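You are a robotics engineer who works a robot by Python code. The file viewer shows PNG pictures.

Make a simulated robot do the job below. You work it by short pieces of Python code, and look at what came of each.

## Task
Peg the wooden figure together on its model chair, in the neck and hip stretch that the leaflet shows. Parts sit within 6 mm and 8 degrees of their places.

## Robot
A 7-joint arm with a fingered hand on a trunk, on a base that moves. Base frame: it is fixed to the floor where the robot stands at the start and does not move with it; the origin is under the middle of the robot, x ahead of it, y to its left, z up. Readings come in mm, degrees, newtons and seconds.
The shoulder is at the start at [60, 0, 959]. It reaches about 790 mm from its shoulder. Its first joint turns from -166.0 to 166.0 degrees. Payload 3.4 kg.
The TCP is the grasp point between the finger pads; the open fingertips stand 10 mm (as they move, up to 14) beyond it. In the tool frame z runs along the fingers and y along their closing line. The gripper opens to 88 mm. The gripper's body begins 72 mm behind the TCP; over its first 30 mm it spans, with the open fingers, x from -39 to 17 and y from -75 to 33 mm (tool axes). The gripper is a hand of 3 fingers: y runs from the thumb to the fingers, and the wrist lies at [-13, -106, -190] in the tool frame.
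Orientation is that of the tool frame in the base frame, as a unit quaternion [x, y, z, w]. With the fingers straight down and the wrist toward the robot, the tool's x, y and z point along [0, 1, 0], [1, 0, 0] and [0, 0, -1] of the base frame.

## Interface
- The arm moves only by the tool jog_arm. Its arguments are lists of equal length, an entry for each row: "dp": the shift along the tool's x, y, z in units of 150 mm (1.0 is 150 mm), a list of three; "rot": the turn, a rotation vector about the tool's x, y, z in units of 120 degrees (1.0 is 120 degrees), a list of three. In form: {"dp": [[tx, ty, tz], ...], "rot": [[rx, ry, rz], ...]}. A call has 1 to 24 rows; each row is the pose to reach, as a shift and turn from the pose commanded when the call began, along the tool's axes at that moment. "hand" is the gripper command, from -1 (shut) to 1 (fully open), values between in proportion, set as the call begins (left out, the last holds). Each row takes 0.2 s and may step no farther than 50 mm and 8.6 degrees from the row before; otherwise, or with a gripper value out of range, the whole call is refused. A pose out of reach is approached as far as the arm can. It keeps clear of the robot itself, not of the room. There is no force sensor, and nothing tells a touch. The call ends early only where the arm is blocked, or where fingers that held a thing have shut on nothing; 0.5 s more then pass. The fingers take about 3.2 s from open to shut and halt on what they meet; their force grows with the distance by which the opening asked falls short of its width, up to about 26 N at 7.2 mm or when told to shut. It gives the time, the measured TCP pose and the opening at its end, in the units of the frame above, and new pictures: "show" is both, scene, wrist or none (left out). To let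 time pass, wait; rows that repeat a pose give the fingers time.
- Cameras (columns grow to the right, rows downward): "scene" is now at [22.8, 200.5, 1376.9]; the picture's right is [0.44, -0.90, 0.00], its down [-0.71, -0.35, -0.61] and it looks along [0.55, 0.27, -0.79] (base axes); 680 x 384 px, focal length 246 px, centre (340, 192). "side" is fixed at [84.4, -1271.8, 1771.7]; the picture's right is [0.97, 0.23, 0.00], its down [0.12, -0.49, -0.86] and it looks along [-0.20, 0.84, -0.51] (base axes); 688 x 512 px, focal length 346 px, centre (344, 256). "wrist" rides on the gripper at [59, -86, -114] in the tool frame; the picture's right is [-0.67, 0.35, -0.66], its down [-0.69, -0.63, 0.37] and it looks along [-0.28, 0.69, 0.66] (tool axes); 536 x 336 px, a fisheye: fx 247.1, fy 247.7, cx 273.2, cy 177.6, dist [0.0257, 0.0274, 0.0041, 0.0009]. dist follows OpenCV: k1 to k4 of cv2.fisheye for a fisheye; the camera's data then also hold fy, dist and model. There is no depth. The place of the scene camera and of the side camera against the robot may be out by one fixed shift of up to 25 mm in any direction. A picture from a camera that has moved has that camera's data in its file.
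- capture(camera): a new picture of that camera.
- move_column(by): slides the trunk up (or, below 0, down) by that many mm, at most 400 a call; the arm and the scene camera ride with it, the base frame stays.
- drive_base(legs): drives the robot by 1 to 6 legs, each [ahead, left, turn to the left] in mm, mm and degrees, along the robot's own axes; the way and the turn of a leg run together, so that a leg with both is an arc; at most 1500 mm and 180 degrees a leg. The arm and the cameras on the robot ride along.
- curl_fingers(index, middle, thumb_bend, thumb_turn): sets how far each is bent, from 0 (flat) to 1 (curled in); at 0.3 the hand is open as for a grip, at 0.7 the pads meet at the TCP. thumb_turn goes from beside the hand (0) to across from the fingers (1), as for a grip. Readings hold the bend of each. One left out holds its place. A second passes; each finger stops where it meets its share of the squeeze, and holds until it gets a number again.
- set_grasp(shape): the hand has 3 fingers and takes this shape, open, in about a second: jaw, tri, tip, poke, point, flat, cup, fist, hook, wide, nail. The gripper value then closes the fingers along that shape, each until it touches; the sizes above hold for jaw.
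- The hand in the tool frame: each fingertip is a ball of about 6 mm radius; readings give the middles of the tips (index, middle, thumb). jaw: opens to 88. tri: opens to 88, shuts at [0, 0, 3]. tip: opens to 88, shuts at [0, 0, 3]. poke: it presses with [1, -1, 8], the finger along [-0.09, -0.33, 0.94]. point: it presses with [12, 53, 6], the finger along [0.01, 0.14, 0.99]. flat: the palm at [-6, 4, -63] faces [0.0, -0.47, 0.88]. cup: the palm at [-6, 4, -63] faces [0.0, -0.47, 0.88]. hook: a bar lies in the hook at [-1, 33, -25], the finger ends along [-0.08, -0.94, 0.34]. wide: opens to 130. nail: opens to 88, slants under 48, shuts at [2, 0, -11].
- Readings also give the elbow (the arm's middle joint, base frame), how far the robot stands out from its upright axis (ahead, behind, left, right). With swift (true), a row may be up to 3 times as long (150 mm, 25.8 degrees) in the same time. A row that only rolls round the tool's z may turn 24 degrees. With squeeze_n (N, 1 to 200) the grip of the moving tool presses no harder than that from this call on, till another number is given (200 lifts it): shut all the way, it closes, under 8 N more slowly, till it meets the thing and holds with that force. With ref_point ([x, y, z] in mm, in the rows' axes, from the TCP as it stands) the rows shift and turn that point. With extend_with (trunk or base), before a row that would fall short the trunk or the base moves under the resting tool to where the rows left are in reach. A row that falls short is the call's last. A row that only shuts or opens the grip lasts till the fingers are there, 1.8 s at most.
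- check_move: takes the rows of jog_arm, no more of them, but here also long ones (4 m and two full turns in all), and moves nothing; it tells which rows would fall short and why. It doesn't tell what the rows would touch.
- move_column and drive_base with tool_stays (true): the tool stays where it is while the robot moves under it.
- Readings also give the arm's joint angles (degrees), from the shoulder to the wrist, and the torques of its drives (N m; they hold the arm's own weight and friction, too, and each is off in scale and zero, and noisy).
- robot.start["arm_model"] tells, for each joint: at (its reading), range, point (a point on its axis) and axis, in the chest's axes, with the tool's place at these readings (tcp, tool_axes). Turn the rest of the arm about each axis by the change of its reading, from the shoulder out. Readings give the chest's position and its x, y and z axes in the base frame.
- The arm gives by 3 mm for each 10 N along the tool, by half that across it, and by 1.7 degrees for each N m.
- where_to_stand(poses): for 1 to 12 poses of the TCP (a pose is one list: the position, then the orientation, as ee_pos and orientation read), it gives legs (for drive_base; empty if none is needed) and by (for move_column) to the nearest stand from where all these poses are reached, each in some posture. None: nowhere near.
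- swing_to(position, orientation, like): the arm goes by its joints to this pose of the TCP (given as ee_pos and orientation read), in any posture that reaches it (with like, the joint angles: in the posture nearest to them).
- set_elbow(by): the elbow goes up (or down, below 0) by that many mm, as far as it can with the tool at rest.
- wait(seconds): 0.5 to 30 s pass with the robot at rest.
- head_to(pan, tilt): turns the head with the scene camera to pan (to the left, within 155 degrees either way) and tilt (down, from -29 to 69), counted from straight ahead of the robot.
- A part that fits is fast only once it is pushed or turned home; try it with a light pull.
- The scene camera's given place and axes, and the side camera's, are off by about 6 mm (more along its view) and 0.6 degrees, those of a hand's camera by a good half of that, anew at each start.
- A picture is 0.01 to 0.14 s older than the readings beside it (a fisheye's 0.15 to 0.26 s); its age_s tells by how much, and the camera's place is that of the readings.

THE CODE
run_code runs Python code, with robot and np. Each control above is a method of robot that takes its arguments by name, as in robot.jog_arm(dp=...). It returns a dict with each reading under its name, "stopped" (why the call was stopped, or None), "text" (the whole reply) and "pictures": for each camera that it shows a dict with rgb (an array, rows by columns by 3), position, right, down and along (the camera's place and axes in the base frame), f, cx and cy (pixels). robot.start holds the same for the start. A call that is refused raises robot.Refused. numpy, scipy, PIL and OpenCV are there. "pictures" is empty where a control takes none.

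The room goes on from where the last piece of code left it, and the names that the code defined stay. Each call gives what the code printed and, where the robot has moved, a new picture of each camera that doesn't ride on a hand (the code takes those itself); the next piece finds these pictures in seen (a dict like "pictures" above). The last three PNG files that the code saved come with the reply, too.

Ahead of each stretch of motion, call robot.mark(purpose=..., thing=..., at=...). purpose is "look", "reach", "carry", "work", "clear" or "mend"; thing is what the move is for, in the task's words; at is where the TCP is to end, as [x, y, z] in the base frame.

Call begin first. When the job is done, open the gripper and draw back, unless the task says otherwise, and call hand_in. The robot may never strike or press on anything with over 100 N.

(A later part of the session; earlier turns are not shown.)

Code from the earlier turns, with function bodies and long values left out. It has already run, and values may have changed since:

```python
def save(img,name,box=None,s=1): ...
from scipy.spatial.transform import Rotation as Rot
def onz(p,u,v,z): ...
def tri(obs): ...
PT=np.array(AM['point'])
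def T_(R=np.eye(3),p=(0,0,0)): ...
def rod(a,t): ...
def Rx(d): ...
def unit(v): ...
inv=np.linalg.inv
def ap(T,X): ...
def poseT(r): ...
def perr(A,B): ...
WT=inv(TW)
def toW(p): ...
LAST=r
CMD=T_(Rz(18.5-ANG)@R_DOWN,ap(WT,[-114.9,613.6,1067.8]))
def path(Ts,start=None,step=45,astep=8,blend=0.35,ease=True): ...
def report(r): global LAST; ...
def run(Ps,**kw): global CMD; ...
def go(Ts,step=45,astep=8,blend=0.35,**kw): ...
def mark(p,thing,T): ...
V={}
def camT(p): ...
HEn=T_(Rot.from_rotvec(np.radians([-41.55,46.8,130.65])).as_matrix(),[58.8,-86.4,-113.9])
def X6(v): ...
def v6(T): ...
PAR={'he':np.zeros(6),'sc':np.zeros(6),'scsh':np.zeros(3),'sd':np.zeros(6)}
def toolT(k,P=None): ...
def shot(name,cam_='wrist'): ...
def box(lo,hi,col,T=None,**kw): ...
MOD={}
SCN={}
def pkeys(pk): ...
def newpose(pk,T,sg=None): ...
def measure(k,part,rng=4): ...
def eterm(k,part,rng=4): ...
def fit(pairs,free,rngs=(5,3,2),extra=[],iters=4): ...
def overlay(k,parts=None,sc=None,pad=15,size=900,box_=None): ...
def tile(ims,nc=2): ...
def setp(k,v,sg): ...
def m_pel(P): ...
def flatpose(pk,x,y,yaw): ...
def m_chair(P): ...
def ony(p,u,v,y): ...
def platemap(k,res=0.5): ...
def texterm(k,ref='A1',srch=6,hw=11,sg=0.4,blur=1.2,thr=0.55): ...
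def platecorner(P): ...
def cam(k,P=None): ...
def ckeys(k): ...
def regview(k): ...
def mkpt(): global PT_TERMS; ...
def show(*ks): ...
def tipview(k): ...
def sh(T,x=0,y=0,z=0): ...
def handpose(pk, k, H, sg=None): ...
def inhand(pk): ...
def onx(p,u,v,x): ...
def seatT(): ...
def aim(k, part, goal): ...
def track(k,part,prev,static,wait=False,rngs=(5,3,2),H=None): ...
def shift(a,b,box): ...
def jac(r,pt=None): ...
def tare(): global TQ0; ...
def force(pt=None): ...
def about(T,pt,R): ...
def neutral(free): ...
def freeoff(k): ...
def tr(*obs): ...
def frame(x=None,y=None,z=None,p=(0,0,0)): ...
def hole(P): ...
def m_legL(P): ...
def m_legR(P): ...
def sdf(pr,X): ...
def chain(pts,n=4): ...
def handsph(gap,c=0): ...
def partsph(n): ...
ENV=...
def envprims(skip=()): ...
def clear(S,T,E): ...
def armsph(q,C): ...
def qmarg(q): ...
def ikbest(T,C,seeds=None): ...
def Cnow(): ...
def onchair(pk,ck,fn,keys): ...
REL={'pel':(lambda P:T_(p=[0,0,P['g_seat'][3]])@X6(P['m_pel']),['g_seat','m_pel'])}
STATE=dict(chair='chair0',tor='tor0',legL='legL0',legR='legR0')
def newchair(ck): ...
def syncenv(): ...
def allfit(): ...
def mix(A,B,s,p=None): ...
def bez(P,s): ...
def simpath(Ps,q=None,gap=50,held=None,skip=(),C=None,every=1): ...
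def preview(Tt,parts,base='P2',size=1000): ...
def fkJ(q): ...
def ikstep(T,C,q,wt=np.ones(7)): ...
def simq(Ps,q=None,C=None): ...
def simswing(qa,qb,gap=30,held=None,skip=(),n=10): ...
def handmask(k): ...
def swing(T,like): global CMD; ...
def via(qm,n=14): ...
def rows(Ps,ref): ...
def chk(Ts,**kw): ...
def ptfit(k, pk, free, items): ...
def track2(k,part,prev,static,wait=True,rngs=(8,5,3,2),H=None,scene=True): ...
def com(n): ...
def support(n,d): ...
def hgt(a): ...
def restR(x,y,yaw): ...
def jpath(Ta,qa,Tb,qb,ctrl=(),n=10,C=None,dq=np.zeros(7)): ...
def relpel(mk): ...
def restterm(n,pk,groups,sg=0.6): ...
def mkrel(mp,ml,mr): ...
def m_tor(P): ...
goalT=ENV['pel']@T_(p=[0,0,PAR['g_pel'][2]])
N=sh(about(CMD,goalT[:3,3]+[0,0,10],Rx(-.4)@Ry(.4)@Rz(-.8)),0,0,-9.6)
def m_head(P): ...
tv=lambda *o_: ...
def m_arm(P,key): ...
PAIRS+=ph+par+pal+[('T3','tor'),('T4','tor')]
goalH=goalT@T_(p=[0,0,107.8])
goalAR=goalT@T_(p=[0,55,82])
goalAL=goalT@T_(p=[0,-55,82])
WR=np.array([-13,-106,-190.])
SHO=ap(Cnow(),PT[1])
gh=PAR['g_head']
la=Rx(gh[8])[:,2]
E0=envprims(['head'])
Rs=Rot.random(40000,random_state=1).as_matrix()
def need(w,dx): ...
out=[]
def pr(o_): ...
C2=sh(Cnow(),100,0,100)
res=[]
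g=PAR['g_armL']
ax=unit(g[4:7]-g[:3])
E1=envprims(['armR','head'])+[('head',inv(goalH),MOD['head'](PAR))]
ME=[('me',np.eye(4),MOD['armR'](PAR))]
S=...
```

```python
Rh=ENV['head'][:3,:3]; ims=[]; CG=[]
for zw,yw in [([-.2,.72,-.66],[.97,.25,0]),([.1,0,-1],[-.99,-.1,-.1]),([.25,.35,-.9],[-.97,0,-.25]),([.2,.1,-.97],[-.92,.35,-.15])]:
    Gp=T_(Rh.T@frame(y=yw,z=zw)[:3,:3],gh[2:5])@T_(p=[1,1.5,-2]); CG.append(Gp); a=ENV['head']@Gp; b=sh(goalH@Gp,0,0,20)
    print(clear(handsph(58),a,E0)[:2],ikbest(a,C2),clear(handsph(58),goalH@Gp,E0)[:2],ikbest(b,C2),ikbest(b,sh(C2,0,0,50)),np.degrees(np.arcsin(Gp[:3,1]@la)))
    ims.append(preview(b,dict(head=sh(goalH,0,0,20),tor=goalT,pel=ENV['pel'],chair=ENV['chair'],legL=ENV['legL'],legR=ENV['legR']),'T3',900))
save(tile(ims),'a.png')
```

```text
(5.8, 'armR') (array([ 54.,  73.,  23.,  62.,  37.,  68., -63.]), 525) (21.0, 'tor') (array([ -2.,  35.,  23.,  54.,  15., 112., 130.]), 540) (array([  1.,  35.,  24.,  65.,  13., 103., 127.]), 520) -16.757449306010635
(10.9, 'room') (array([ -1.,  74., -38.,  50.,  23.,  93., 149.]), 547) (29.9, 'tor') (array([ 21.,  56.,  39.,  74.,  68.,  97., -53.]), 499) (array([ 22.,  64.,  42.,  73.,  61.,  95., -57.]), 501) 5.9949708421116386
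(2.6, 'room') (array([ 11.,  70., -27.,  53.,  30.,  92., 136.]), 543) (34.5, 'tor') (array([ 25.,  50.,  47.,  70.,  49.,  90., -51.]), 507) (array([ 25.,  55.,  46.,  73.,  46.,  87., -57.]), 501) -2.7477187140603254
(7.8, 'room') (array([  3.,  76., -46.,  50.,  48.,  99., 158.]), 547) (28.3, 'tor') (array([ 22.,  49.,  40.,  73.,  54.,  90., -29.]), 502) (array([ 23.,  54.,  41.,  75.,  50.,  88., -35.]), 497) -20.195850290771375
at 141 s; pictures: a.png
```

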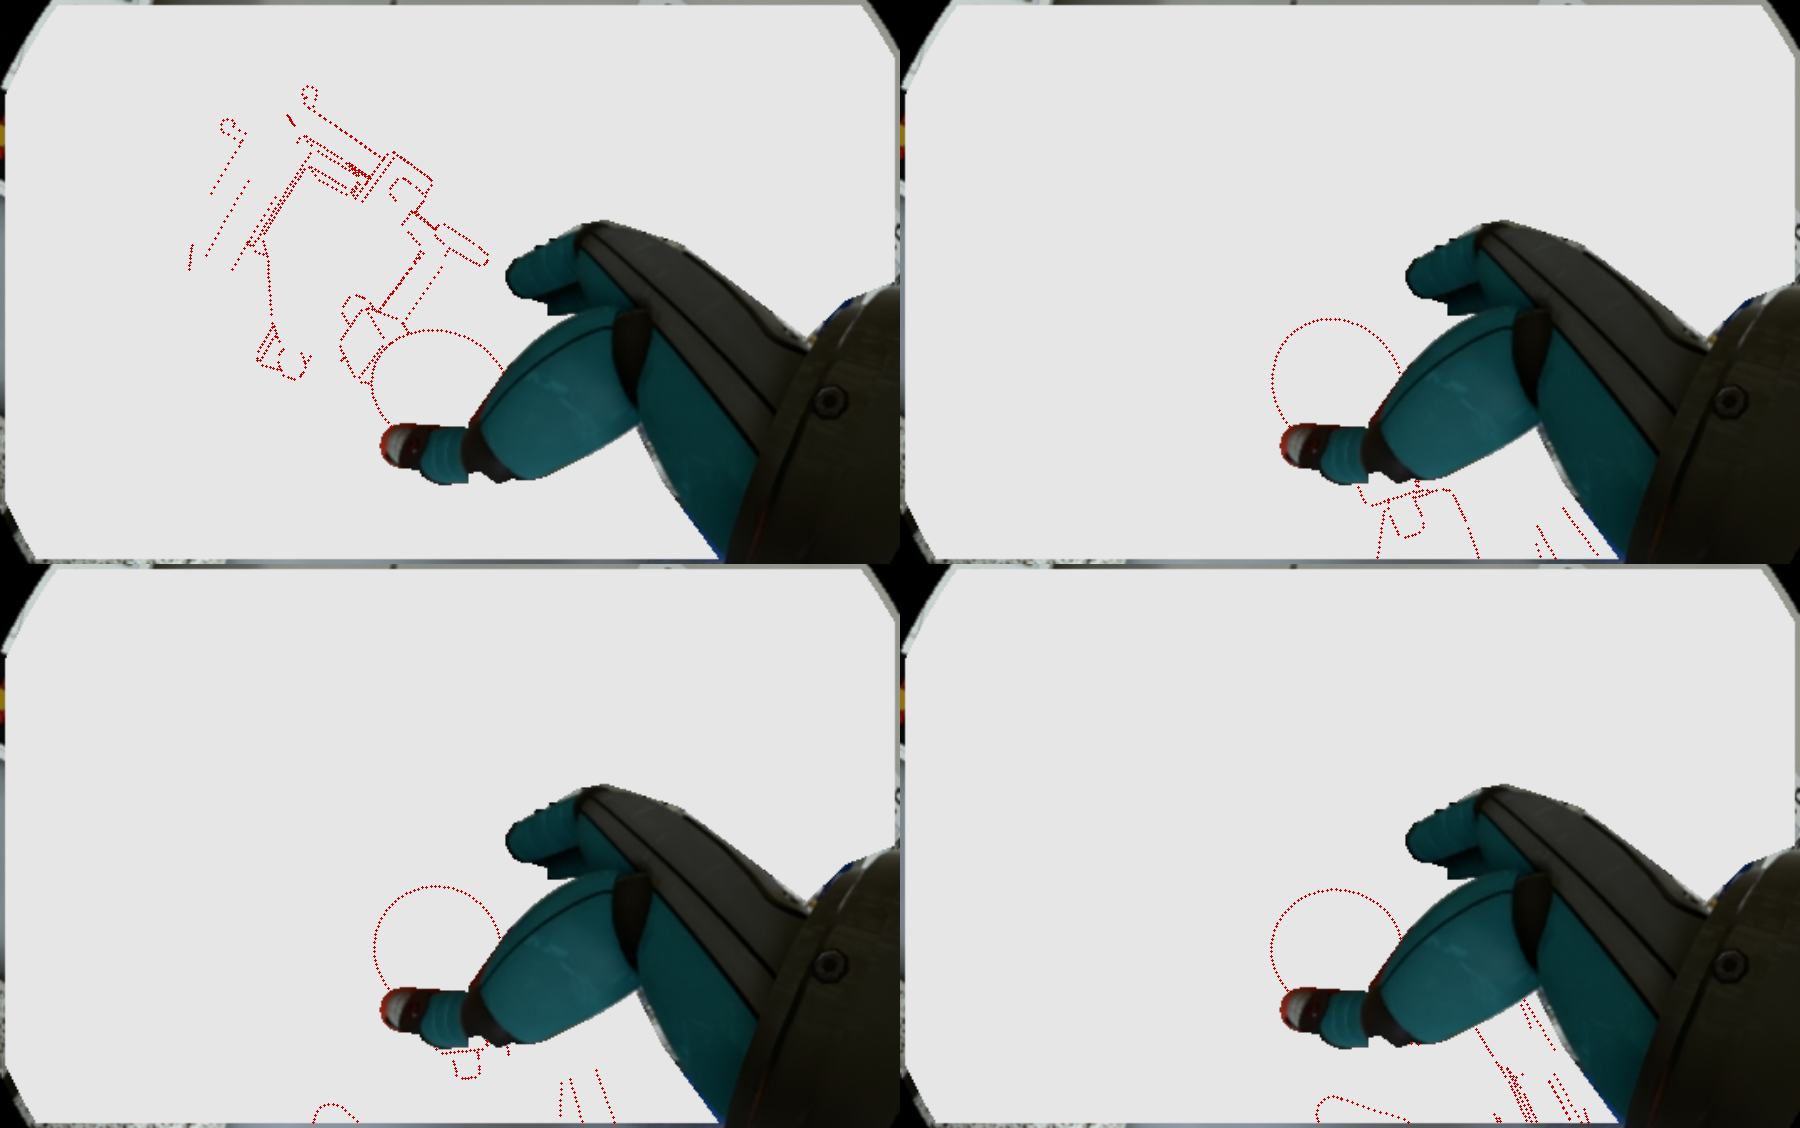

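```python
C3=sh(Cnow(),105,0,140)
for zw,yw in [([-.2,.72,-.66],[.97,.25,0]),([-.2,.66,-.72],[.96,.28,0]),([-.25,.68,-.69],[.96,.28,-.07])]:
    Gp=T_(Rh.T@frame(y=yw,z=zw)[:3,:3],gh[2:5])@T_(p=[1,1.5,-2]); a=ENV['head']@Gp; b=sh(goalH@Gp,0,0,28)
    print(clear(handsph(56),a,E0)[:2],ikbest(a,C3),ikbest(sh(a,0,0,50),C3),ikbest(b,C3))
def resync(r):
    global CMD,LAST
    LAST=r; A=WT@poseT(r); B=camT(toW(robot.capture(camera='wrist')['pictures']['wrist']))@inv(HEn); CMD=sh(mix(A,B,.5),-1,0,-.5); report(r)
mark('clear','torso',sh(CMD,0,0,140))
run([sh(N,0,0,0.5)]); run([CMD],hand=0.3)
resync(robot.move_column(by=140))
shot('T9'); save(V['T9']['rgb'],'a.png',None,2)
mark('reach','head',sh(CMD,105,0,0))
r=robot.drive_base(legs=[[105,-5,0]]); resync(r); print(r['robot x, y, heading'],ap(Cnow(),PT[1]))
shot('H0'); shot('SH0','scene')
```

```text
(5.8, 'armR') (array([ 47.,  78.,   9.,  58.,  50.,  71., -70.]), 533) (array([ 56.,  71.,  24.,  65.,  36.,  67., -62.]), 519) (array([  0.,  33.,  24.,  63.,  14., 105., 128.]), 522)
(8.7, 'armR') (array([ 47.,  75.,  11.,  62.,  48.,  67., -73.]), 525) (array([ 57.,  69.,  26.,  68.,  32.,  63., -64.]), 512) (array([  1.,  36.,  25.,  61.,  15., 108., 124.]), 527)
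(6.6, 'room') (array([ 45.,  76.,   8.,  58.,  47.,  70., -67.]), 533) (array([ 54.,  70.,  23.,  65.,  33.,  67., -59.]), 520) (array([  2.,  34.,  24.,  65.,  18., 105., 127.]), 520)
t 141.1 stopped None pos [ 616.51  443.77 1035.4 ] err [ 2.08 -1.01  1.17  0.13 -0.   -0.17] gap 27.4 
 q [-8.1, 14.7, 14.2, 80.7, 0.4, 43.3, 26.6] tq [-0.35, -8.31, 0.44, -7.26, 0.28, -0.44, 0.03] 
 tips [[3.9, 19.8, 2.5], [-10.0, 20.2, 4.0], [-0.7, -25.8, 2.8]] elbow [ 224.38  239.63 1203.1 ]
t 142.6 stopped None pos [ 615.91  443.54 1034.9 ] err [ 1.49 -1.24  0.67  0.05  0.1  -0.24] gap 57.8 
 q [-8.1, 14.8, 14.2, 80.8, 0.4, 43.4, 26.6] tq [-0.46, -7.23, 0.28, -7.02, 0.05, -0.41, 0.0] 
 tips [[5.3, 34.1, 2.2], [-8.9, 35.0, 4.7], [0.6, -35.5, 2.9]] elbow [ 224.38  239.63 1203.1 ]
t 144.8 stopped None pos [ 616.36  444.97 1173.2 ] err [1.29 0.01 0.73 0.02 0.02 0.07] gap 57.4 
 q [-7.6, 14.9, 14.8, 81.0, 0.2, 43.0, 26.6] tq [-0.49, -7.78, 0.05, -7.14, 0.08, -0.31, 0.03] 
 tips [[5.3, 34.1, 2.2], [-8.9, 35.0, 4.7], [-0.6, -35.9, 3.2]] elbow [ 224.15  242.22 1341.6 ]
T9 tool err by camera [ 0.71 -0.01  0.27 -0.02 -0.02 -0.07]
t 146.3 stopped None pos [ 721.    440.97 1173.4 ] err [ 1.57 -0.54  0.3  -0.08  0.02  0.01] gap 57.8 
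 q [-7.6, 14.8, 14.8, 80.9, 0.2, 43.2, 26.7] tq [-0.34, -7.24, 0.37, -7.04, 0.08, -0.37, -0.01] 
 tips [[5.3, 34.1, 2.2], [-8.9, 35.0, 4.7], [-0.6, -35.9, 3.2]] elbow [ 327.34  237.63 1342.7 ]
[100.7, 253.7, 18.4] [ 232.78  213.55 1098.  ]
H0 tool err by camera [ 0.43  0.54  0.7   0.08 -0.02 -0.01]
at 146 s; pictures: scene, side, a.png
```

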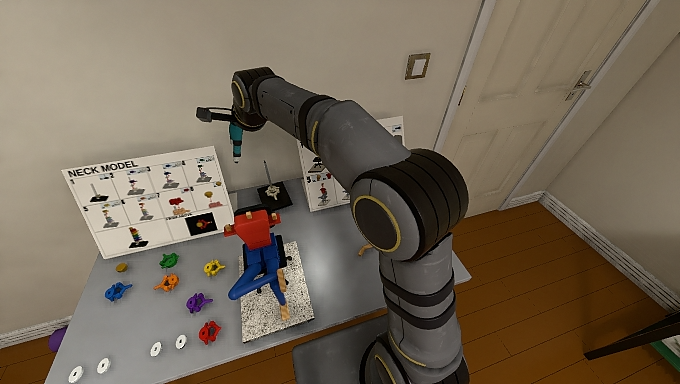

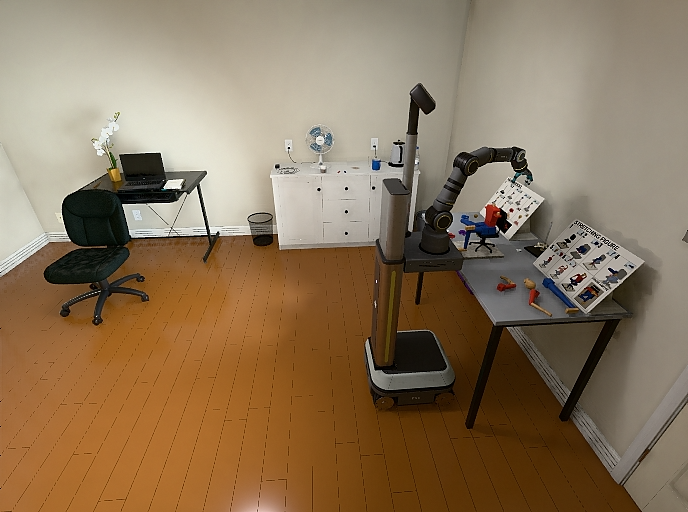

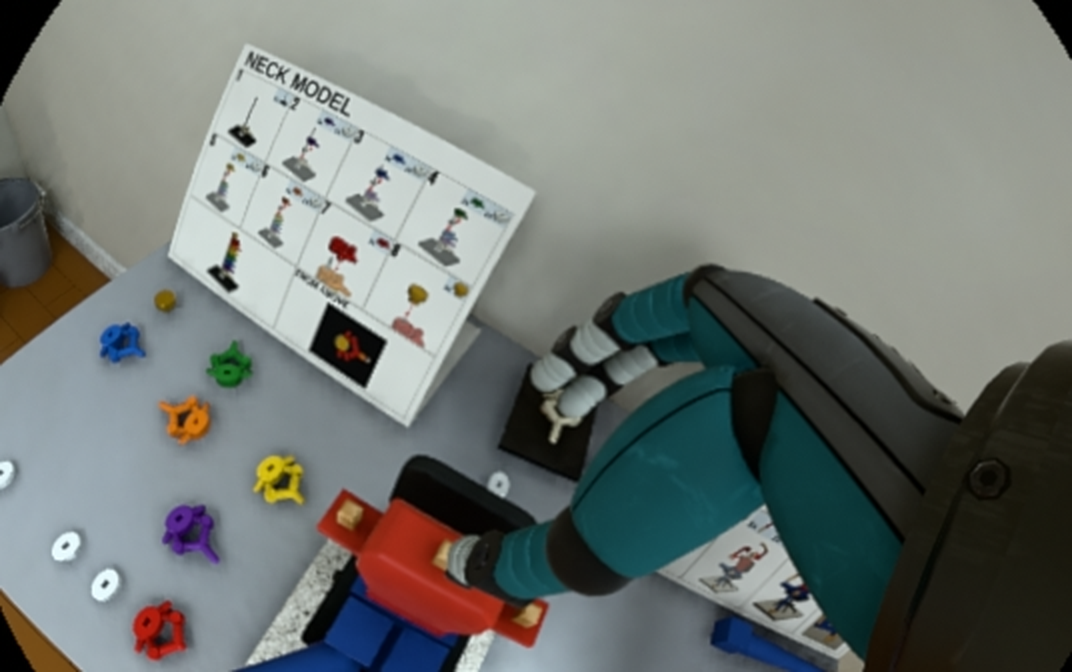

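```python
def mktor(mp,mt):
    f=lambda P:relpel(mp)(P)@T_(p=[0,0,P['g_pel'][2]])@X6(P[mt]); REL['tor']=(f,['g_seat','g_pel',mp,mt]); return f
setp('m_pel4',PAR['m_pel3'],[.4,.4,.2,.2,.2,1.5]); setp('m_legL4',PAR['m_legL3'],[.4,.4,.4,1,1,1]); setp('m_legR4',PAR['m_legR'],[.4,.4,.4,1,1,1]); setp('m_tor4',np.zeros(6),[.5,.5,.5,.3,.3,2])
mkrel('m_pel4','m_legL4','m_legR4'); mktor('m_pel4','m_tor4'); newchair('chair4')
for k in ('T9','H0','SH0'): SCN[k]=dict(STATE)
FIG=['chair','pel','legL','legR','tor']
np_=[(k,n) for k in ('T9','SH0') for n in FIG]
print(fit(np_,['v_T9','v_SH0','chair4','m_pel4','m_legL4','m_legR4','m_tor4'],(5,3,2)))
show('chair4','m_pel4','m_legL4','m_legR4','m_tor4','v_SH0','v_T9'); PAIRS+=np_; syncenv()
MOD['plat']=lambda P:[box([100,50,820],[365,410,915],'any')]; ENV['plat']=np.eye(4)
def clear(S,T,E):
    X=ap(T,S[:,:3]); best=(1e9,None,None)
    for n,Ti,qs in E:
        Y=ap(Ti,X)
        if n not in('room','legS','plat') and np.linalg.norm(Y,axis=1).min()>330: continue
        d=np.min([sdf(q,Y) for q in qs if not q.get('hole')],0)-S[:,3]; i=d.argmin()
        if d[i]<best[0]: best=(round(float(d[i]),1),n,S[i,:3].round().tolist())
    return best
GpH=T_(Rh.T@frame(y=[.96,.27,-.03],z=[-.22,.68,-.70])[:3,:3],gh[2:5])@T_(p=[1.5,1,-2]); GH=ENV['head']@GpH; pre=sh(GH@T_(p=[0,0,-45]),0,0,15)
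WA=[mix(CMD,pre,.45,[660,200,1080]),pre]
q=simpath(path(WA+[GH]),None,60,every=2)
goalH=ENV['tor']@T_(p=[0,0,107.8]); PUT=goalH@GpH; b2=sh(PUT,0,0,28); u1=sh(GH,-15,0,50); q=simq(path([u1],GH),q)[0]
WB=[u1]+jpath(u1,q,b2,[1,34,24,63,15,106,126],[[600,100,1050],[590,330,1200]],dq=[0,0,0,0,0,-10,0])
simpath(path(WB,GH),None if 0 else simq(path(WA+[GH]))[0],35,('head',inv(GpH)),['head'],every=3)
if chk(WA+[GH]+WB+[PUT]):
    mark('reach','head',GH)
    go(WA,hand=0.35); report(robot.wait(seconds=.5))
    shot('H1'); SCN['H1']=dict(STATE)
    print(fit([('H1',n) for n in ('armL','chair','armR','legL')],['v_H1'],(6,4,2)),perr(toolT('H1'),CMD))
    save(overlay('H1',box_=(0,0,536,336),size=1340),'a.png')
```

```text
(504, 0.7019761961267779, 0.33180186273377943)
chair4 [612.66 443.61   1.44] +- [1.25 1.23 0.32]
m_pel4 [-0.53  0.61  0.41  0.18 -0.07  0.42] +- [0.32 0.24 0.2  0.17 0.17 0.41]
m_legL4 [ 1.07 -1.14  0.26 -0.7   0.02 -0.59] +- [0.36 0.25 0.39 0.43 0.73 0.51]
m_legR4 [ 1.54 -0.29  0.49 -0.12 -2.68  0.65] +- [0.32 0.31 0.38 0.57 0.52 0.4 ]
m_tor4 [ 1.09  0.24  0.21 -0.03  0.38 -0.  ] +- [0.27 0.31 0.41 0.22 0.2  0.33]
v_SH0 [-0.13 -0.13  0.49 -0.    0.01  0.02] +- [1.01 0.95 1.03 0.08 0.08 0.09]
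v_T9 [-0.65  1.03  0.62  0.12 -0.01 -0.03] +- [0.95 0.9  0.81 0.15 0.15 0.14]
0 [ 714.  418. 1164.] [-3. 12. 16. 87.  6. 41. 20.] 0.0 hand (108.8, 'tor') arm (123.0, 'plat') 
2 [ 694.  339. 1134.] [ 11.   5.  15. 101.  31.  39.  -9.] 0.0 hand (104.0, 'tor') arm (123.0, 'plat') 
4 [ 676.  261. 1103.] [ 21.   6.  10. 107.  47.  46. -34.] 0.0 hand (134.1, 'tor') arm (123.0, 'plat') 
6 [ 666.  193. 1058.] [ 29.  14.   6. 107.  54.  53. -51.] 0.0 hand (144.5, 'tor') arm (123.0, 'plat') 
8 [669. 137. 996.] [ 35.  29.   4.  99.  57.  59. -63.] 0.0 hand (138.0, 'tor') arm (123.0, 'plat') 
10 [677.  85. 927.] [ 40.  48.   3.  84.  56.  66. -68.] 0.0 hand (97.5, 'head') arm (123.0, 'plat') 
12 [684.  35. 858.] [ 43.  70.   2.  58.  54.  76. -66.] 0.0 hand (36.7, 'head') arm (123.0, 'plat') 
14 [675.  59. 805.] [ 42.  75.   3.  61.  55.  71. -72.] 0.0 hand (6.5, 'head') arm (96.3, 'armR') 
0 [667.  59. 831.] [ 43.  69.   3.  67.  55.  71. -73.] 0.0 hand (31.0, 'armR') arm (120.7, 'armR') ('part', (23.9, 'room'))
3 [637.  90. 937.] [ 39.  49.  -1.  83.  52.  77. -49.] 0.0 hand (121.9, 'armR') arm (123.0, 'plat') ('part', (117.8, 'armL'))
6 [ 617.  150. 1026.] [ 30.  33.  -5.  92.  47.  83. -18.] 0.0 hand (135.8, 'tor') arm (123.0, 'plat') ('part', (112.4, 'tor'))
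9 [ 605.  225. 1092.] [20. 22. -5. 95. 42. 89. 16.] 0.0 hand (131.4, 'tor') arm (123.0, 'plat') ('part', (108.3, 'tor'))
12 [ 602.  301. 1132.] [ 9. 18. -3. 91. 38. 94. 51.] 0.0 hand (101.6, 'tor') arm (123.0, 'plat') ('part', (75.6, 'tor'))
15 [ 605.  369. 1144.] [ -1.  21.  -0.  81.  33. 100.  85.] 0.0 hand (77.9, 'tor') arm (123.0, 'plat') ('part', (54.0, 'tor'))
18 [ 612.  422. 1129.] [-12.  32.  -0.  65.  28. 108. 115.] 0.0 hand (46.1, 'tor') arm (123.0, 'plat') ('part', (18.7, 'tor'))
19 [ 614.  430. 1125.] [-14.  34.  -0.  61.  28. 109. 120.] 0.0 hand (40.0, 'tor') arm (123.0, 'plat') ('part', (15.6, 'tor'))
34 rows: every row is in reach
t 149.6 stopped None pos [687.45  26.66 849.1 ] err [ 2.76 -1.81 -2.41 -0.09  0.15  0.04] gap 59.3 
 q [43.6, 75.0, 2.4, 51.3, 52.1, 77.4, -64.6] tq [-0.25, -12.01, 0.72, -5.3, 0.71, 0.16, -0.06] 
 tips [[4.9, 34.7, 2.7], [-8.9, 35.0, 4.7], [0.1, -36.0, 3.2]] elbow [ 424.83   39.19 1134.  ]
t 150.1 stopped None pos [687.29  26.5  848.9 ] err [ 2.6  -1.97 -2.61 -0.23  0.08 -0.02] gap 59.3 
 q [43.6, 74.9, 2.4, 51.5, 52.1, 77.2, -64.7] tq [-0.57, -11.9, 0.53, -5.22, 0.59, 0.19, -0.02] 
 tips [[4.9, 34.7, 2.7], [-8.9, 35.0, 4.7], [0.1, -36.0, 3.2]] elbow [ 423.96   37.48 1135.4 ]
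H1 tool err by camera [ 2.1  -0.88 -2.83 -0.02  0.13 -0.04]
(244, 0.7943560345109689, 0.39066888061680705) [ 1.58 -0.13 -2.39 -0.08 -0.08  0.1 ]
at 150 s; pictures: scene, side, a.png
```

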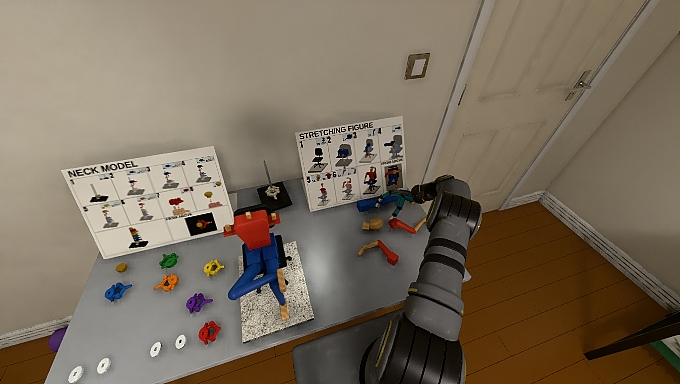

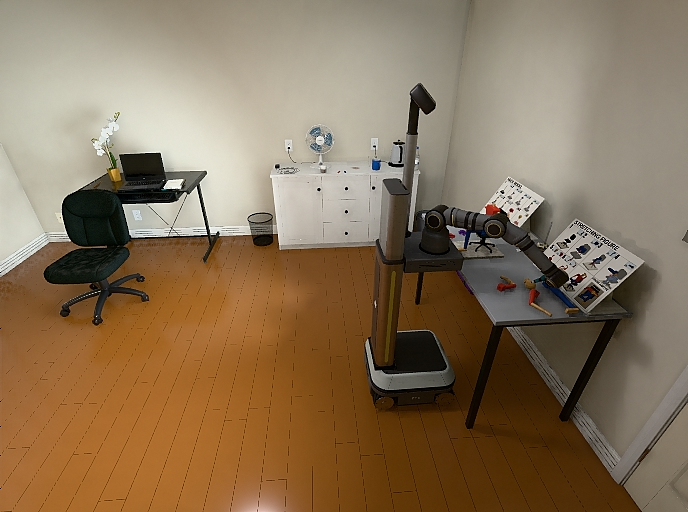

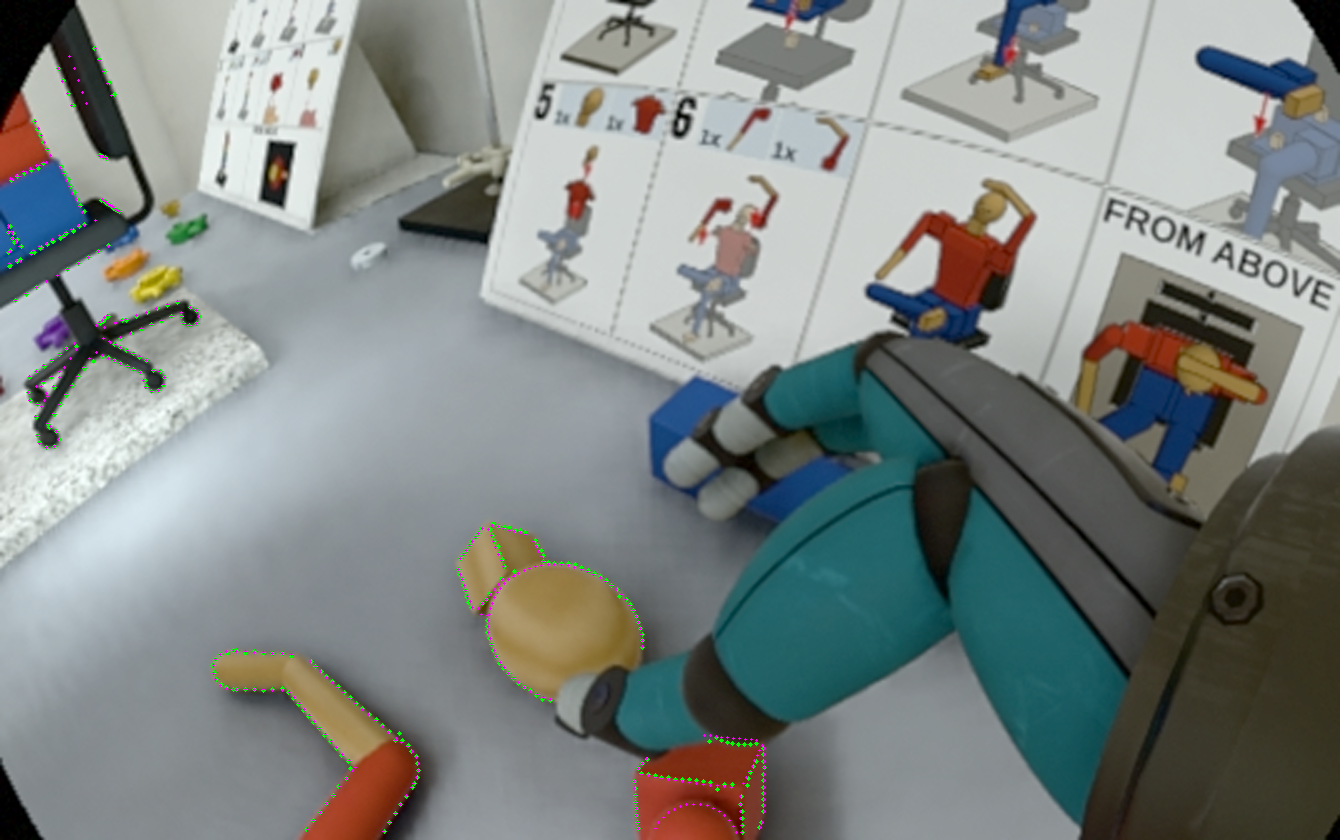

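```python
PAIRS+=[('H1',n) for n in ('armL','chair','armR','head','pel')]; allfit(); show('g_head','g_sh'); syncenv()
gh=PAR['g_head']; Rh=ENV['head'][:3,:3]
GpH=T_(Rh.T@frame(y=[.96,.27,-.03],z=[-.22,.68,-.70])[:3,:3],gh[2:5])@T_(p=[1.3,0.7,-2]); GH=ENV['head']@GpH
e=perr(toolT('H1'),CMD); print(e); GHc=sh(GH,*(-e[:3]-[0,0,.7]))
go([GHc@T_(p=[0,0,-28]),GHc],step=18)
shot('H2'); SCN['H2']=dict(STATE); print(fit([('H2',n) for n in ('armL','chair','head')],['v_H2'],(5,3,2)),perr(toolT('H2'),GH))
run([CMD],hand=-1,squeeze_n=8)
if LAST['finger_gap']>47: run([CMD],hand=-1)
goalH=ENV['tor']@T_(p=[0,0,107.8]); mark('carry','head',goalH@GpH)
go([sh(CMD,-15,0,50)],step=22)
Tp=track('H3','head','H2',['chair','armL'],H=inv(GpH),rngs=(8,6,4,2)); print(ap(inv(inhand('head_H3')),V['H3']['tips']))
save(tile([overlay(k,['head'],box_=(150,130,380,320),size=800) for k in ('H2','H3')]),'a.png')
```

```text
(16020, 0.608172463275367, 0.26308891486433644)
g_head [ 10.58  23.38  -1.64 -11.73  46.85  22.68  20.75  26.73  28.45] +- [0.07 0.29 0.5  0.46 0.23 0.22 0.08 0.17 1.02]
g_sh [13.63 12.79 25.46] +- [0.06 0.05 0.1 ]
[ 1.88 -0.2  -2.88  0.02  0.02  0.19]
t 151.7 stopped None pos [673.86  57.76 807.1 ] err [ 1.15 -1.24 -0.08 -0.23  0.08 -0.02] gap 59.3 
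 q [43.1, 74.8, 4.1, 61.2, 53.4, 70.0, -71.5] tq [-0.52, -11.58, 0.59, -4.71, 0.5, 0.25, -0.07] 
 tips [[4.9, 34.7, 2.7], [-8.9, 35.0, 4.7], [0.1, -36.0, 3.2]] elbow [ 426.43   40.26 1133.7 ]
H2 tool err by camera [ 1.83  0.94 -0.5  -0.06  0.09 -0.11]
(288, 0.5992775283891374, 0.35102507171694575) [-0.02  0.18  2.15  0.01  0.08  0.11]
t 154.1 stopped None pos [673.86  57.76 807.2 ] err [ 1.15 -1.24  0.02 -0.12  0.12  0.09] gap 36.3 
 q [43.1, 74.8, 4.1, 61.2, 53.4, 70.0, -71.5] tq [-0.71, -11.23, 0.87, -4.52, 0.56, 0.16, -0.02] 
 tips [[4.6, 22.0, 3.5], [-8.8, 22.7, 3.0], [-0.3, -27.0, 3.2]] elbow [ 426.43   40.26 1133.7 ]
t 155.4 stopped None pos [659.78  58.05 858.9 ] err [ 2.07 -0.95  1.72 -0.23  0.08 -0.02] gap 36.3 
 q [44.7, 63.4, 4.4, 72.4, 53.0, 70.5, -71.7] tq [-0.35, -11.07, 0.73, -5.32, 0.49, 0.36, 0.06] 
 tips [[4.6, 22.0, 3.5], [-8.8, 22.7, 3.0], [-0.3, -27.0, 3.2]] elbow [ 415.27   44.45 1182.2 ]
H3 tool err by camera [ 1.58 -0.22  2.11 -0.12  0.11  0.01]
part fit (89, 0.662582574849996, 0.3926419486537394) slip [-0.22  1.8   1.65 -1.31 -0.28  2.18] sd [0.35 0.25 0.39 0.18 0.35 0.58] 
view fit (286, 0.5619143872849806, 0.23553078536064914) tool err [ 2.67  1.23 -1.67 -0.03  0.15  0.14] sd [0.2  0.44 0.44 0.08 0.06 0.05]
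[[ -9.99 -25.42  25.79]
 [-21.12 -24.07  33.17]
 [ 13.65  -0.57  61.12]]
at 155 s; pictures: scene, side, a.png
```

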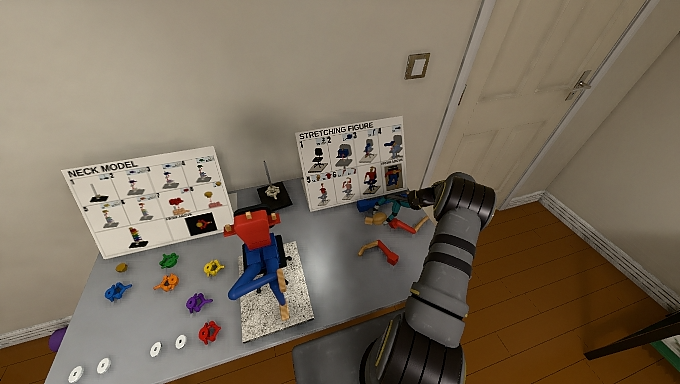

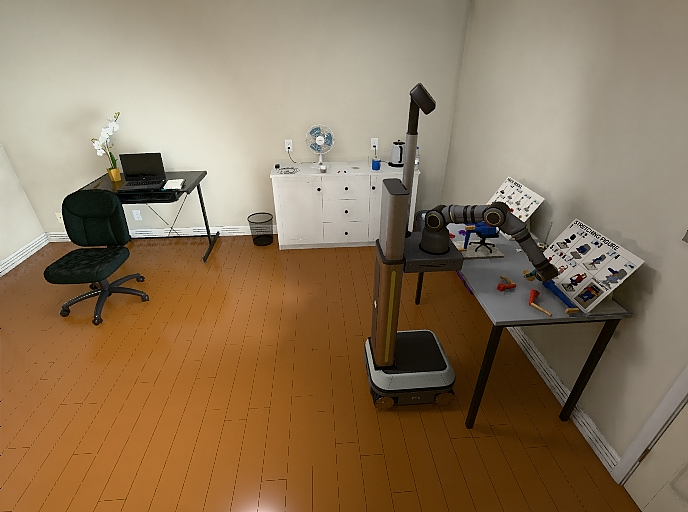

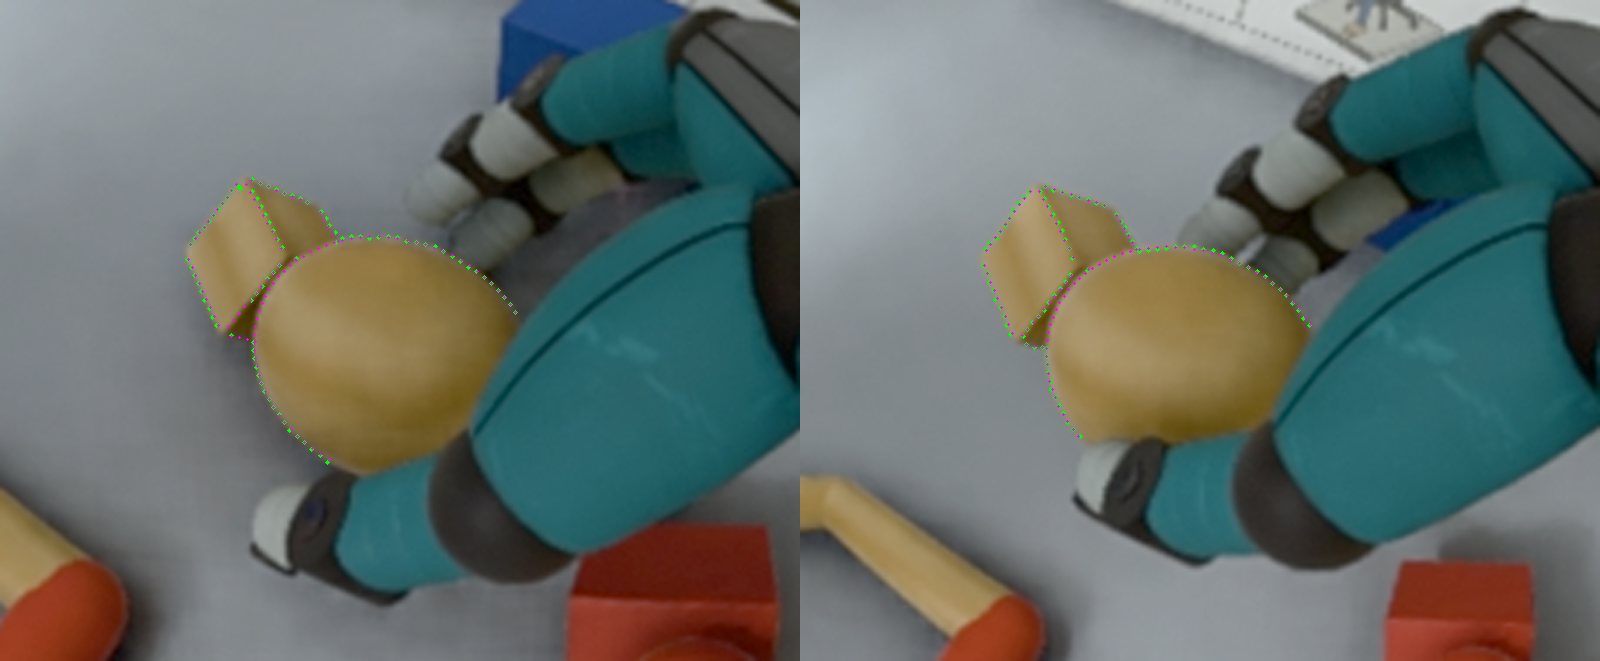

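```python
import inspect
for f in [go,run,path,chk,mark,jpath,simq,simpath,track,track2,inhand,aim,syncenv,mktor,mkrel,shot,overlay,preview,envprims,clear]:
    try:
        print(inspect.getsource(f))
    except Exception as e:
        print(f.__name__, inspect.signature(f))
print(np.round(CMD,3)); print(LAST['joint angles'])
print({k:(np.round(v[:3,3],1) if hasattr(v,'shape') else v) for k,v in ENV.items()})
print(STATE)
```

```text
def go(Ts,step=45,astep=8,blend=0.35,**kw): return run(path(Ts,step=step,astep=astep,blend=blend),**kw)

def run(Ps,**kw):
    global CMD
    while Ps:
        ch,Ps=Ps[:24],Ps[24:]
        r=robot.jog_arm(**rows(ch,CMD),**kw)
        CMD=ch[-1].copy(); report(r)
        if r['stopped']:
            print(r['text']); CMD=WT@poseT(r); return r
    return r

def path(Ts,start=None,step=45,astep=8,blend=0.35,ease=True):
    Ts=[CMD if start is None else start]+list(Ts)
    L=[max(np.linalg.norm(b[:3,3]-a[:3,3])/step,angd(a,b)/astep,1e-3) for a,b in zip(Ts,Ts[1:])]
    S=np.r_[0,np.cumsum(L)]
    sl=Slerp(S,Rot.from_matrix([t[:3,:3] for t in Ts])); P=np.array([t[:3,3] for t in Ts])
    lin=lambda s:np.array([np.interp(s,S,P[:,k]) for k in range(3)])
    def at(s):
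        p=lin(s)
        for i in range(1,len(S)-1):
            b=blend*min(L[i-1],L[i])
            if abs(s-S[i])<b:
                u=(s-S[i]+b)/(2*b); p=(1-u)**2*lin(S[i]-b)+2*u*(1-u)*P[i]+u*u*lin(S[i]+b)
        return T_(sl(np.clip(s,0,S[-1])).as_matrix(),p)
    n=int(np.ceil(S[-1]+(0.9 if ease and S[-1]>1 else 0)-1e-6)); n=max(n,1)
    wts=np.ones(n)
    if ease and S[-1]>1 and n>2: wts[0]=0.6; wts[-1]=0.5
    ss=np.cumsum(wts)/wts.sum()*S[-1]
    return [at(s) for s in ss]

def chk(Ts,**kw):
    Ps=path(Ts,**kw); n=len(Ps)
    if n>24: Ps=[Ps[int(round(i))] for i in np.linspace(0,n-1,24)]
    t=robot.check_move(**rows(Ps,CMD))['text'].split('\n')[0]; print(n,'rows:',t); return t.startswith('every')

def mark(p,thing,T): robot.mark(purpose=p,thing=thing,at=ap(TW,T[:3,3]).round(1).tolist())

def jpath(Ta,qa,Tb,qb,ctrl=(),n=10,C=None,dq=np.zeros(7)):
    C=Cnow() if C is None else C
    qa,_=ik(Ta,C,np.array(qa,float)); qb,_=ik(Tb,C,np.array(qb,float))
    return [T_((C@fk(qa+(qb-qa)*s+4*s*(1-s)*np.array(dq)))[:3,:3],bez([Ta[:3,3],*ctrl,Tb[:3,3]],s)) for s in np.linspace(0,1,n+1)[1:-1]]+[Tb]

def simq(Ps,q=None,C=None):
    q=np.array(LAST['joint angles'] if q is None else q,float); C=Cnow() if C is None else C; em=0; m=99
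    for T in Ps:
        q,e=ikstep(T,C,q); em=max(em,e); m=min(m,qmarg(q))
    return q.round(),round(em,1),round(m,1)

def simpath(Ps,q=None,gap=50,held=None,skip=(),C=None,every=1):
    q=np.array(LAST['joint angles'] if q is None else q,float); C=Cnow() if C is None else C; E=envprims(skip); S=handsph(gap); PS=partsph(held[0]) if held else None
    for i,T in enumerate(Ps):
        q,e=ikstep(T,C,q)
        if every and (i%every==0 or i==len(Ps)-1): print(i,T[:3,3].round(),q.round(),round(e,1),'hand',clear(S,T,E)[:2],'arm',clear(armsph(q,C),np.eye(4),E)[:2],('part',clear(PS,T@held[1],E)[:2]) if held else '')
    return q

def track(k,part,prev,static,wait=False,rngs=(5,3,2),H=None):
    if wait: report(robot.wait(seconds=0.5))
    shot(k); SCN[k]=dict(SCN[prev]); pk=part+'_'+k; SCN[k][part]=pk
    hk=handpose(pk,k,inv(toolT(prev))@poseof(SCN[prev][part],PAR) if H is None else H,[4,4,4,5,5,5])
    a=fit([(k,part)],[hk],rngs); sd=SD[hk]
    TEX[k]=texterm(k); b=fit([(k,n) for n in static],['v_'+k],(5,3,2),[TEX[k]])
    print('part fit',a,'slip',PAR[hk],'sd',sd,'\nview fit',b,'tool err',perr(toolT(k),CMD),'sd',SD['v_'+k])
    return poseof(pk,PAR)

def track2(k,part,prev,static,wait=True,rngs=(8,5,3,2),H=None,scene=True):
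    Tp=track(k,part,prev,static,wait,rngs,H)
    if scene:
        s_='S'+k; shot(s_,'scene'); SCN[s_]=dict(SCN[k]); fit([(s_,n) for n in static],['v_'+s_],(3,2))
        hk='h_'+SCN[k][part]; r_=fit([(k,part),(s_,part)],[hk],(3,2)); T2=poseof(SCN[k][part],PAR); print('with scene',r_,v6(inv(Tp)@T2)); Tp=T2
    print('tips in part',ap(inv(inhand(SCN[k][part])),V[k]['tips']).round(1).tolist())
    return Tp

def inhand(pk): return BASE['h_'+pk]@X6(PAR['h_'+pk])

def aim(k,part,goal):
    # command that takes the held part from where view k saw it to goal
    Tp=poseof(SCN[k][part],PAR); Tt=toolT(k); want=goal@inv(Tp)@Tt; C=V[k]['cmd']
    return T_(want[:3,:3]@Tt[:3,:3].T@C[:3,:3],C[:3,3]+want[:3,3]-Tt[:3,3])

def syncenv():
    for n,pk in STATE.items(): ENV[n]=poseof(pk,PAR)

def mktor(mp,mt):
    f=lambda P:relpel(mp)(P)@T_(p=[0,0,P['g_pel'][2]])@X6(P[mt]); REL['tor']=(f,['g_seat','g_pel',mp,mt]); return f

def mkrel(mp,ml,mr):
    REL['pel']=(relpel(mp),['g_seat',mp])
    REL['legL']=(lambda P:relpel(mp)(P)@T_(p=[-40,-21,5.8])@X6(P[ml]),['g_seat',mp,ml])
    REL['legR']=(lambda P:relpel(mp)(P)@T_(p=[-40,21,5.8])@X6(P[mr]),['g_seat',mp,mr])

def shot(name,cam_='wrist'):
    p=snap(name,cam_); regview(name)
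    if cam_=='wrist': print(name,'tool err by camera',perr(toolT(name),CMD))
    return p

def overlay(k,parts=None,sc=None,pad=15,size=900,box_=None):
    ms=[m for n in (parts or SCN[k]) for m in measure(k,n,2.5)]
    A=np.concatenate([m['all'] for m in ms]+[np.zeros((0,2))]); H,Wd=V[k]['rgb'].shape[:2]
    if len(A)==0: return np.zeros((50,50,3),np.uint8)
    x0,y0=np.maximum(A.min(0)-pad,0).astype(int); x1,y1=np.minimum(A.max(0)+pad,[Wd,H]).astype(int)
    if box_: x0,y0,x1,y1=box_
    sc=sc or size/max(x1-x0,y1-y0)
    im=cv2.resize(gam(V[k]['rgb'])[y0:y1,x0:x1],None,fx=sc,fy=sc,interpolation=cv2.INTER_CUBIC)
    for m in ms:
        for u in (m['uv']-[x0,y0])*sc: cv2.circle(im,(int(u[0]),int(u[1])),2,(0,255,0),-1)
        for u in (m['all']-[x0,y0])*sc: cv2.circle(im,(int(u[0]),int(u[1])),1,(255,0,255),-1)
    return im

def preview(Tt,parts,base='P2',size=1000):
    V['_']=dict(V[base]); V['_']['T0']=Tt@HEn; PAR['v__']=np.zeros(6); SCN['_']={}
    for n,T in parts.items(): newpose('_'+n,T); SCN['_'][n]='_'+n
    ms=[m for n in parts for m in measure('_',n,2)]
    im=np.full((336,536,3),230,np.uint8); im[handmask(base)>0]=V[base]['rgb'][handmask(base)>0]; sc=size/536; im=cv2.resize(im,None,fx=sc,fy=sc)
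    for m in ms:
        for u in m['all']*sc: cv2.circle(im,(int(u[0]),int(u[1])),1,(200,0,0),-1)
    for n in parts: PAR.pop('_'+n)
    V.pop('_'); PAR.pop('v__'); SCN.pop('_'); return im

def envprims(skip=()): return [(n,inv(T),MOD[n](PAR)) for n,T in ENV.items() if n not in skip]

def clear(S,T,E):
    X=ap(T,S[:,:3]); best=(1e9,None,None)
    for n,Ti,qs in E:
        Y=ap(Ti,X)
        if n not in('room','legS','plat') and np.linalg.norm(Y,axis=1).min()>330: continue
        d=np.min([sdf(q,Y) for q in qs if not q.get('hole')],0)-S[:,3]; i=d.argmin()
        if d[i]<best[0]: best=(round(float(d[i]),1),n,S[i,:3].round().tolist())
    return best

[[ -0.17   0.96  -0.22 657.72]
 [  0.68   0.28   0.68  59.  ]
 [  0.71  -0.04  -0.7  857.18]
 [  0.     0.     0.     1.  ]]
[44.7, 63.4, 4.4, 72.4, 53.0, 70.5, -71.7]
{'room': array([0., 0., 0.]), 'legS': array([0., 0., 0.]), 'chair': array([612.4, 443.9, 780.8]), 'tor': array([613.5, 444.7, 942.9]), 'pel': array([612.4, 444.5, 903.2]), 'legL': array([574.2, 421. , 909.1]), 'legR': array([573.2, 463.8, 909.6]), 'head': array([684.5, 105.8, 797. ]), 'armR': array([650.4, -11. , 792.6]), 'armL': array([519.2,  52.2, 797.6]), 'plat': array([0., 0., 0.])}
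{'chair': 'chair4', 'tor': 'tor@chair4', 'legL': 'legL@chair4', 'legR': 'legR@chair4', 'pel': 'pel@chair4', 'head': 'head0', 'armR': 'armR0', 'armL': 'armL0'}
at 155 s; pictures: none, as the robot has not moved
```

```python
goalH=ENV['tor']@T_(p=[0,0,107.8])
H=inhand('head_H3'); PUT=goalH@inv(H); b2=sh(PUT,0,0,28)
WB=jpath(CMD,LAST['joint angles'],b2,[1,34,24,63,15,106,126],[[600,100,1050],[590,330,1200]],dq=[0,0,0,0,0,-10,0])
Ps=path(WB); print(len(Ps))
simpath(Ps,gap=36,held=('head',H),skip=('head',),every=2)
chk(WB)
print(PAR['g_head'],PAR['g_tor'])
print(np.round(H,2)); print(np.round(PUT,2))
save(overlay('H3',['head'],box_=(0,0,536,336)),'a')
```

```text
19
0 [652.  65. 877.] [ 44.  59.   4.  77.  53.  71. -67.] 0.0 hand (74.3, 'armR') arm (123.2, 'plat') ('part', (56.0, 'armR'))
2 [635.  92. 943.] [ 40.  47.   1.  85.  51.  76. -48.] 0.0 hand (126.4, 'armR') arm (123.2, 'plat') ('part', (121.5, 'armL'))
4 [ 621.  130. 1002.] [ 35.  36.  -2.  92.  48.  80. -27.] 0.0 hand (138.9, 'tor') arm (123.2, 'plat') ('part', (118.0, 'tor'))
6 [ 611.  176. 1053.] [29. 27. -3. 96. 45. 83. -6.] 0.0 hand (133.6, 'tor') arm (123.2, 'plat') ('part', (110.1, 'tor'))
8 [ 605.  226. 1093.] [23. 20. -2. 97. 43. 87. 17.] 0.0 hand (131.3, 'tor') arm (123.2, 'plat') ('part', (108.7, 'tor'))
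10 [ 602.  276. 1122.] [16. 17. -1. 96. 40. 90. 41.] 0.0 hand (115.6, 'tor') arm (123.2, 'plat') ('part', (84.6, 'tor'))
12 [ 603.  324. 1138.] [ 9. 17.  1. 91. 37. 94. 64.] 0.0 hand (90.6, 'tor') arm (123.2, 'plat') ('part', (70.9, 'tor'))
14 [ 605.  367. 1142.] [ 2. 20.  3. 84. 34. 98. 86.] 0.0 hand (76.6, 'tor') arm (123.2, 'plat') ('part', (54.4, 'tor'))
16 [ 610.  404. 1135.] [ -5.  26.   4.  74.  31. 102. 107.] 0.0 hand (58.7, 'tor') arm (123.2, 'plat') ('part', (30.8, 'tor'))
18 [ 614.  427. 1123.] [-10.  32.   3.  65.  28. 106. 121.] 0.0 hand (38.8, 'tor') arm (123.2, 'plat') ('part', (15.7, 'tor'))
19 rows: every row is in reach
[ 10.58  23.38  -1.64 -11.73  46.85  22.68  20.75  26.73  28.45] [ 17.43  28.71  27.35  19.03  38.44  79.61  18.17  38.42 100.25  14.43  29.73 107.62]
[[ 0.81 -0.16 -0.57 23.27]
 [-0.56 -0.5  -0.66 20.81]
 [-0.18  0.85 -0.49 36.07]
 [ 0.    0.    0.    1.  ]]
[[   0.81   -0.55   -0.21  614.17]
 [  -0.13   -0.51    0.85  427.4 ]
 [  -0.57   -0.66   -0.49 1095.29]
 [   0.      0.      0.      1.  ]]
Traceback (most recent call last):
  File "code91", line 10, in <module>
    save(overlay('H3',['head'],box_=(0,0,536,336)),'a')
    ~~~~^^^^^^^^^^^^^^^^^^^^^^^^^^^^^^^^^^^^^^^^^^^^^^^
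  File "code1", line 9, in save
    im.save(name)
    ~~~~~~~^^^^^^
ValueError: unknown file extension:
at 155 s; pictures: scene, side
```

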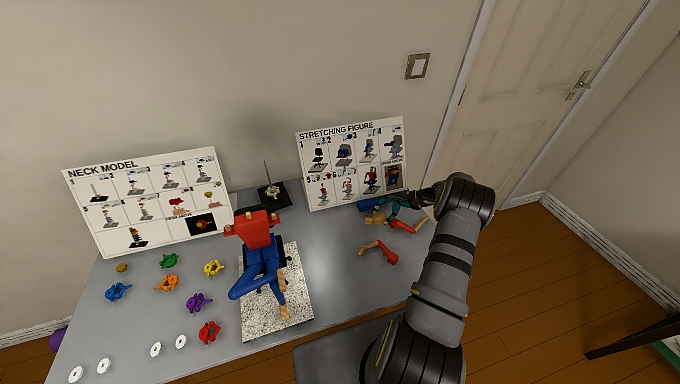

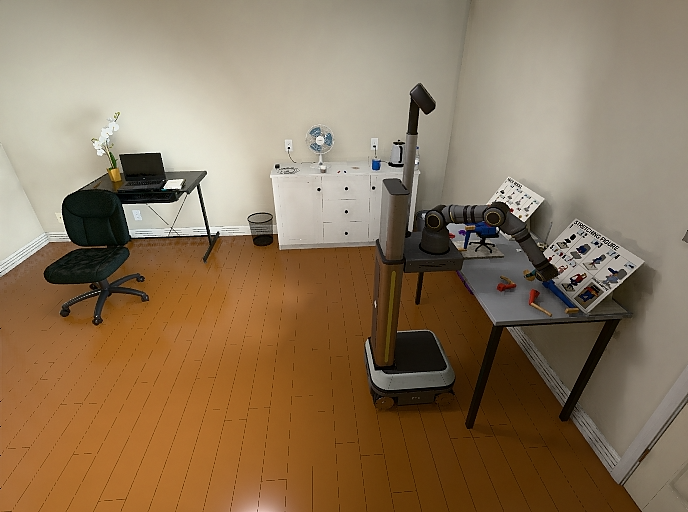

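```python
mark('carry','head',PUT)
r=go(WB)
Tp=track2('H4','head','H3',['tor','chair','pel','legR'])
print('offset',v6(inv(goalH)@Tp))
save(overlay('H4',['head','tor','chair','pel','legR'],box_=(0,0,536,336),size=1300),'a.png')
save(overlay('SH4',['head','tor']),'b.png')
```

```text
t 160.7 stopped None pos [ 616.67  425.87 1123.3 ] err [ 2.5  -1.53  0.01  0.09 -0.24  0.06] gap 34.0 
 q [-10.1, 33.0, 2.9, 64.3, 28.2, 106.8, 120.5] tq [-0.28, -9.21, 0.07, -6.27, 0.45, 0.13, -0.04] 
 tips [[4.9, 21.8, 3.9], [-8.6, 22.5, 4.0], [-0.3, -27.0, 3.2]] elbow [ 401.25  247.21 1299.4 ]
t 161.2 stopped None pos [ 616.67  425.87 1123.3 ] err [ 2.5  -1.53  0.01  0.09 -0.24  0.06] gap 34.7 
 q [-10.1, 33.0, 2.9, 64.3, 28.2, 106.8, 120.5] tq [-0.39, -9.18, 0.15, -6.0, 0.44, 0.1, -0.04] 
 tips [[4.9, 21.8, 3.9], [-8.6, 22.5, 4.0], [0.2, -26.9, 1.8]] elbow [ 401.25  247.21 1299.4 ]
H4 tool err by camera [ 2.82 -0.83  0.15 -0.03 -0.28 -0.11]
part fit (46, 0.8354843657753501, 0.40921529195864736) slip [-0.54  1.51 -1.77  0.47 -2.32 -0.96] sd [1.48 1.22 1.95 0.27 1.26 0.72] 
view fit (384, 0.6367528538774926, 0.3740542501271307) tool err [ 2.03 -0.76 -0.38 -0.11 -0.05 -0.05] sd [0.18 0.16 0.22 0.03 0.04 0.04]
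with scene (78, 0.6919935824182214, 0.3112040841030208) [-0.03 -0.14  0.18  0.28  1.19  0.25]
tips in part [[-8.3, -26.1, 27.7], [-19.5, -24.3, 35.0], [16.1, -2.2, 62.8]]
offset [ 1.33  0.55 26.    0.65 -1.18 -0.75]
at 161 s; pictures: scene, side, a.png, b.png
```

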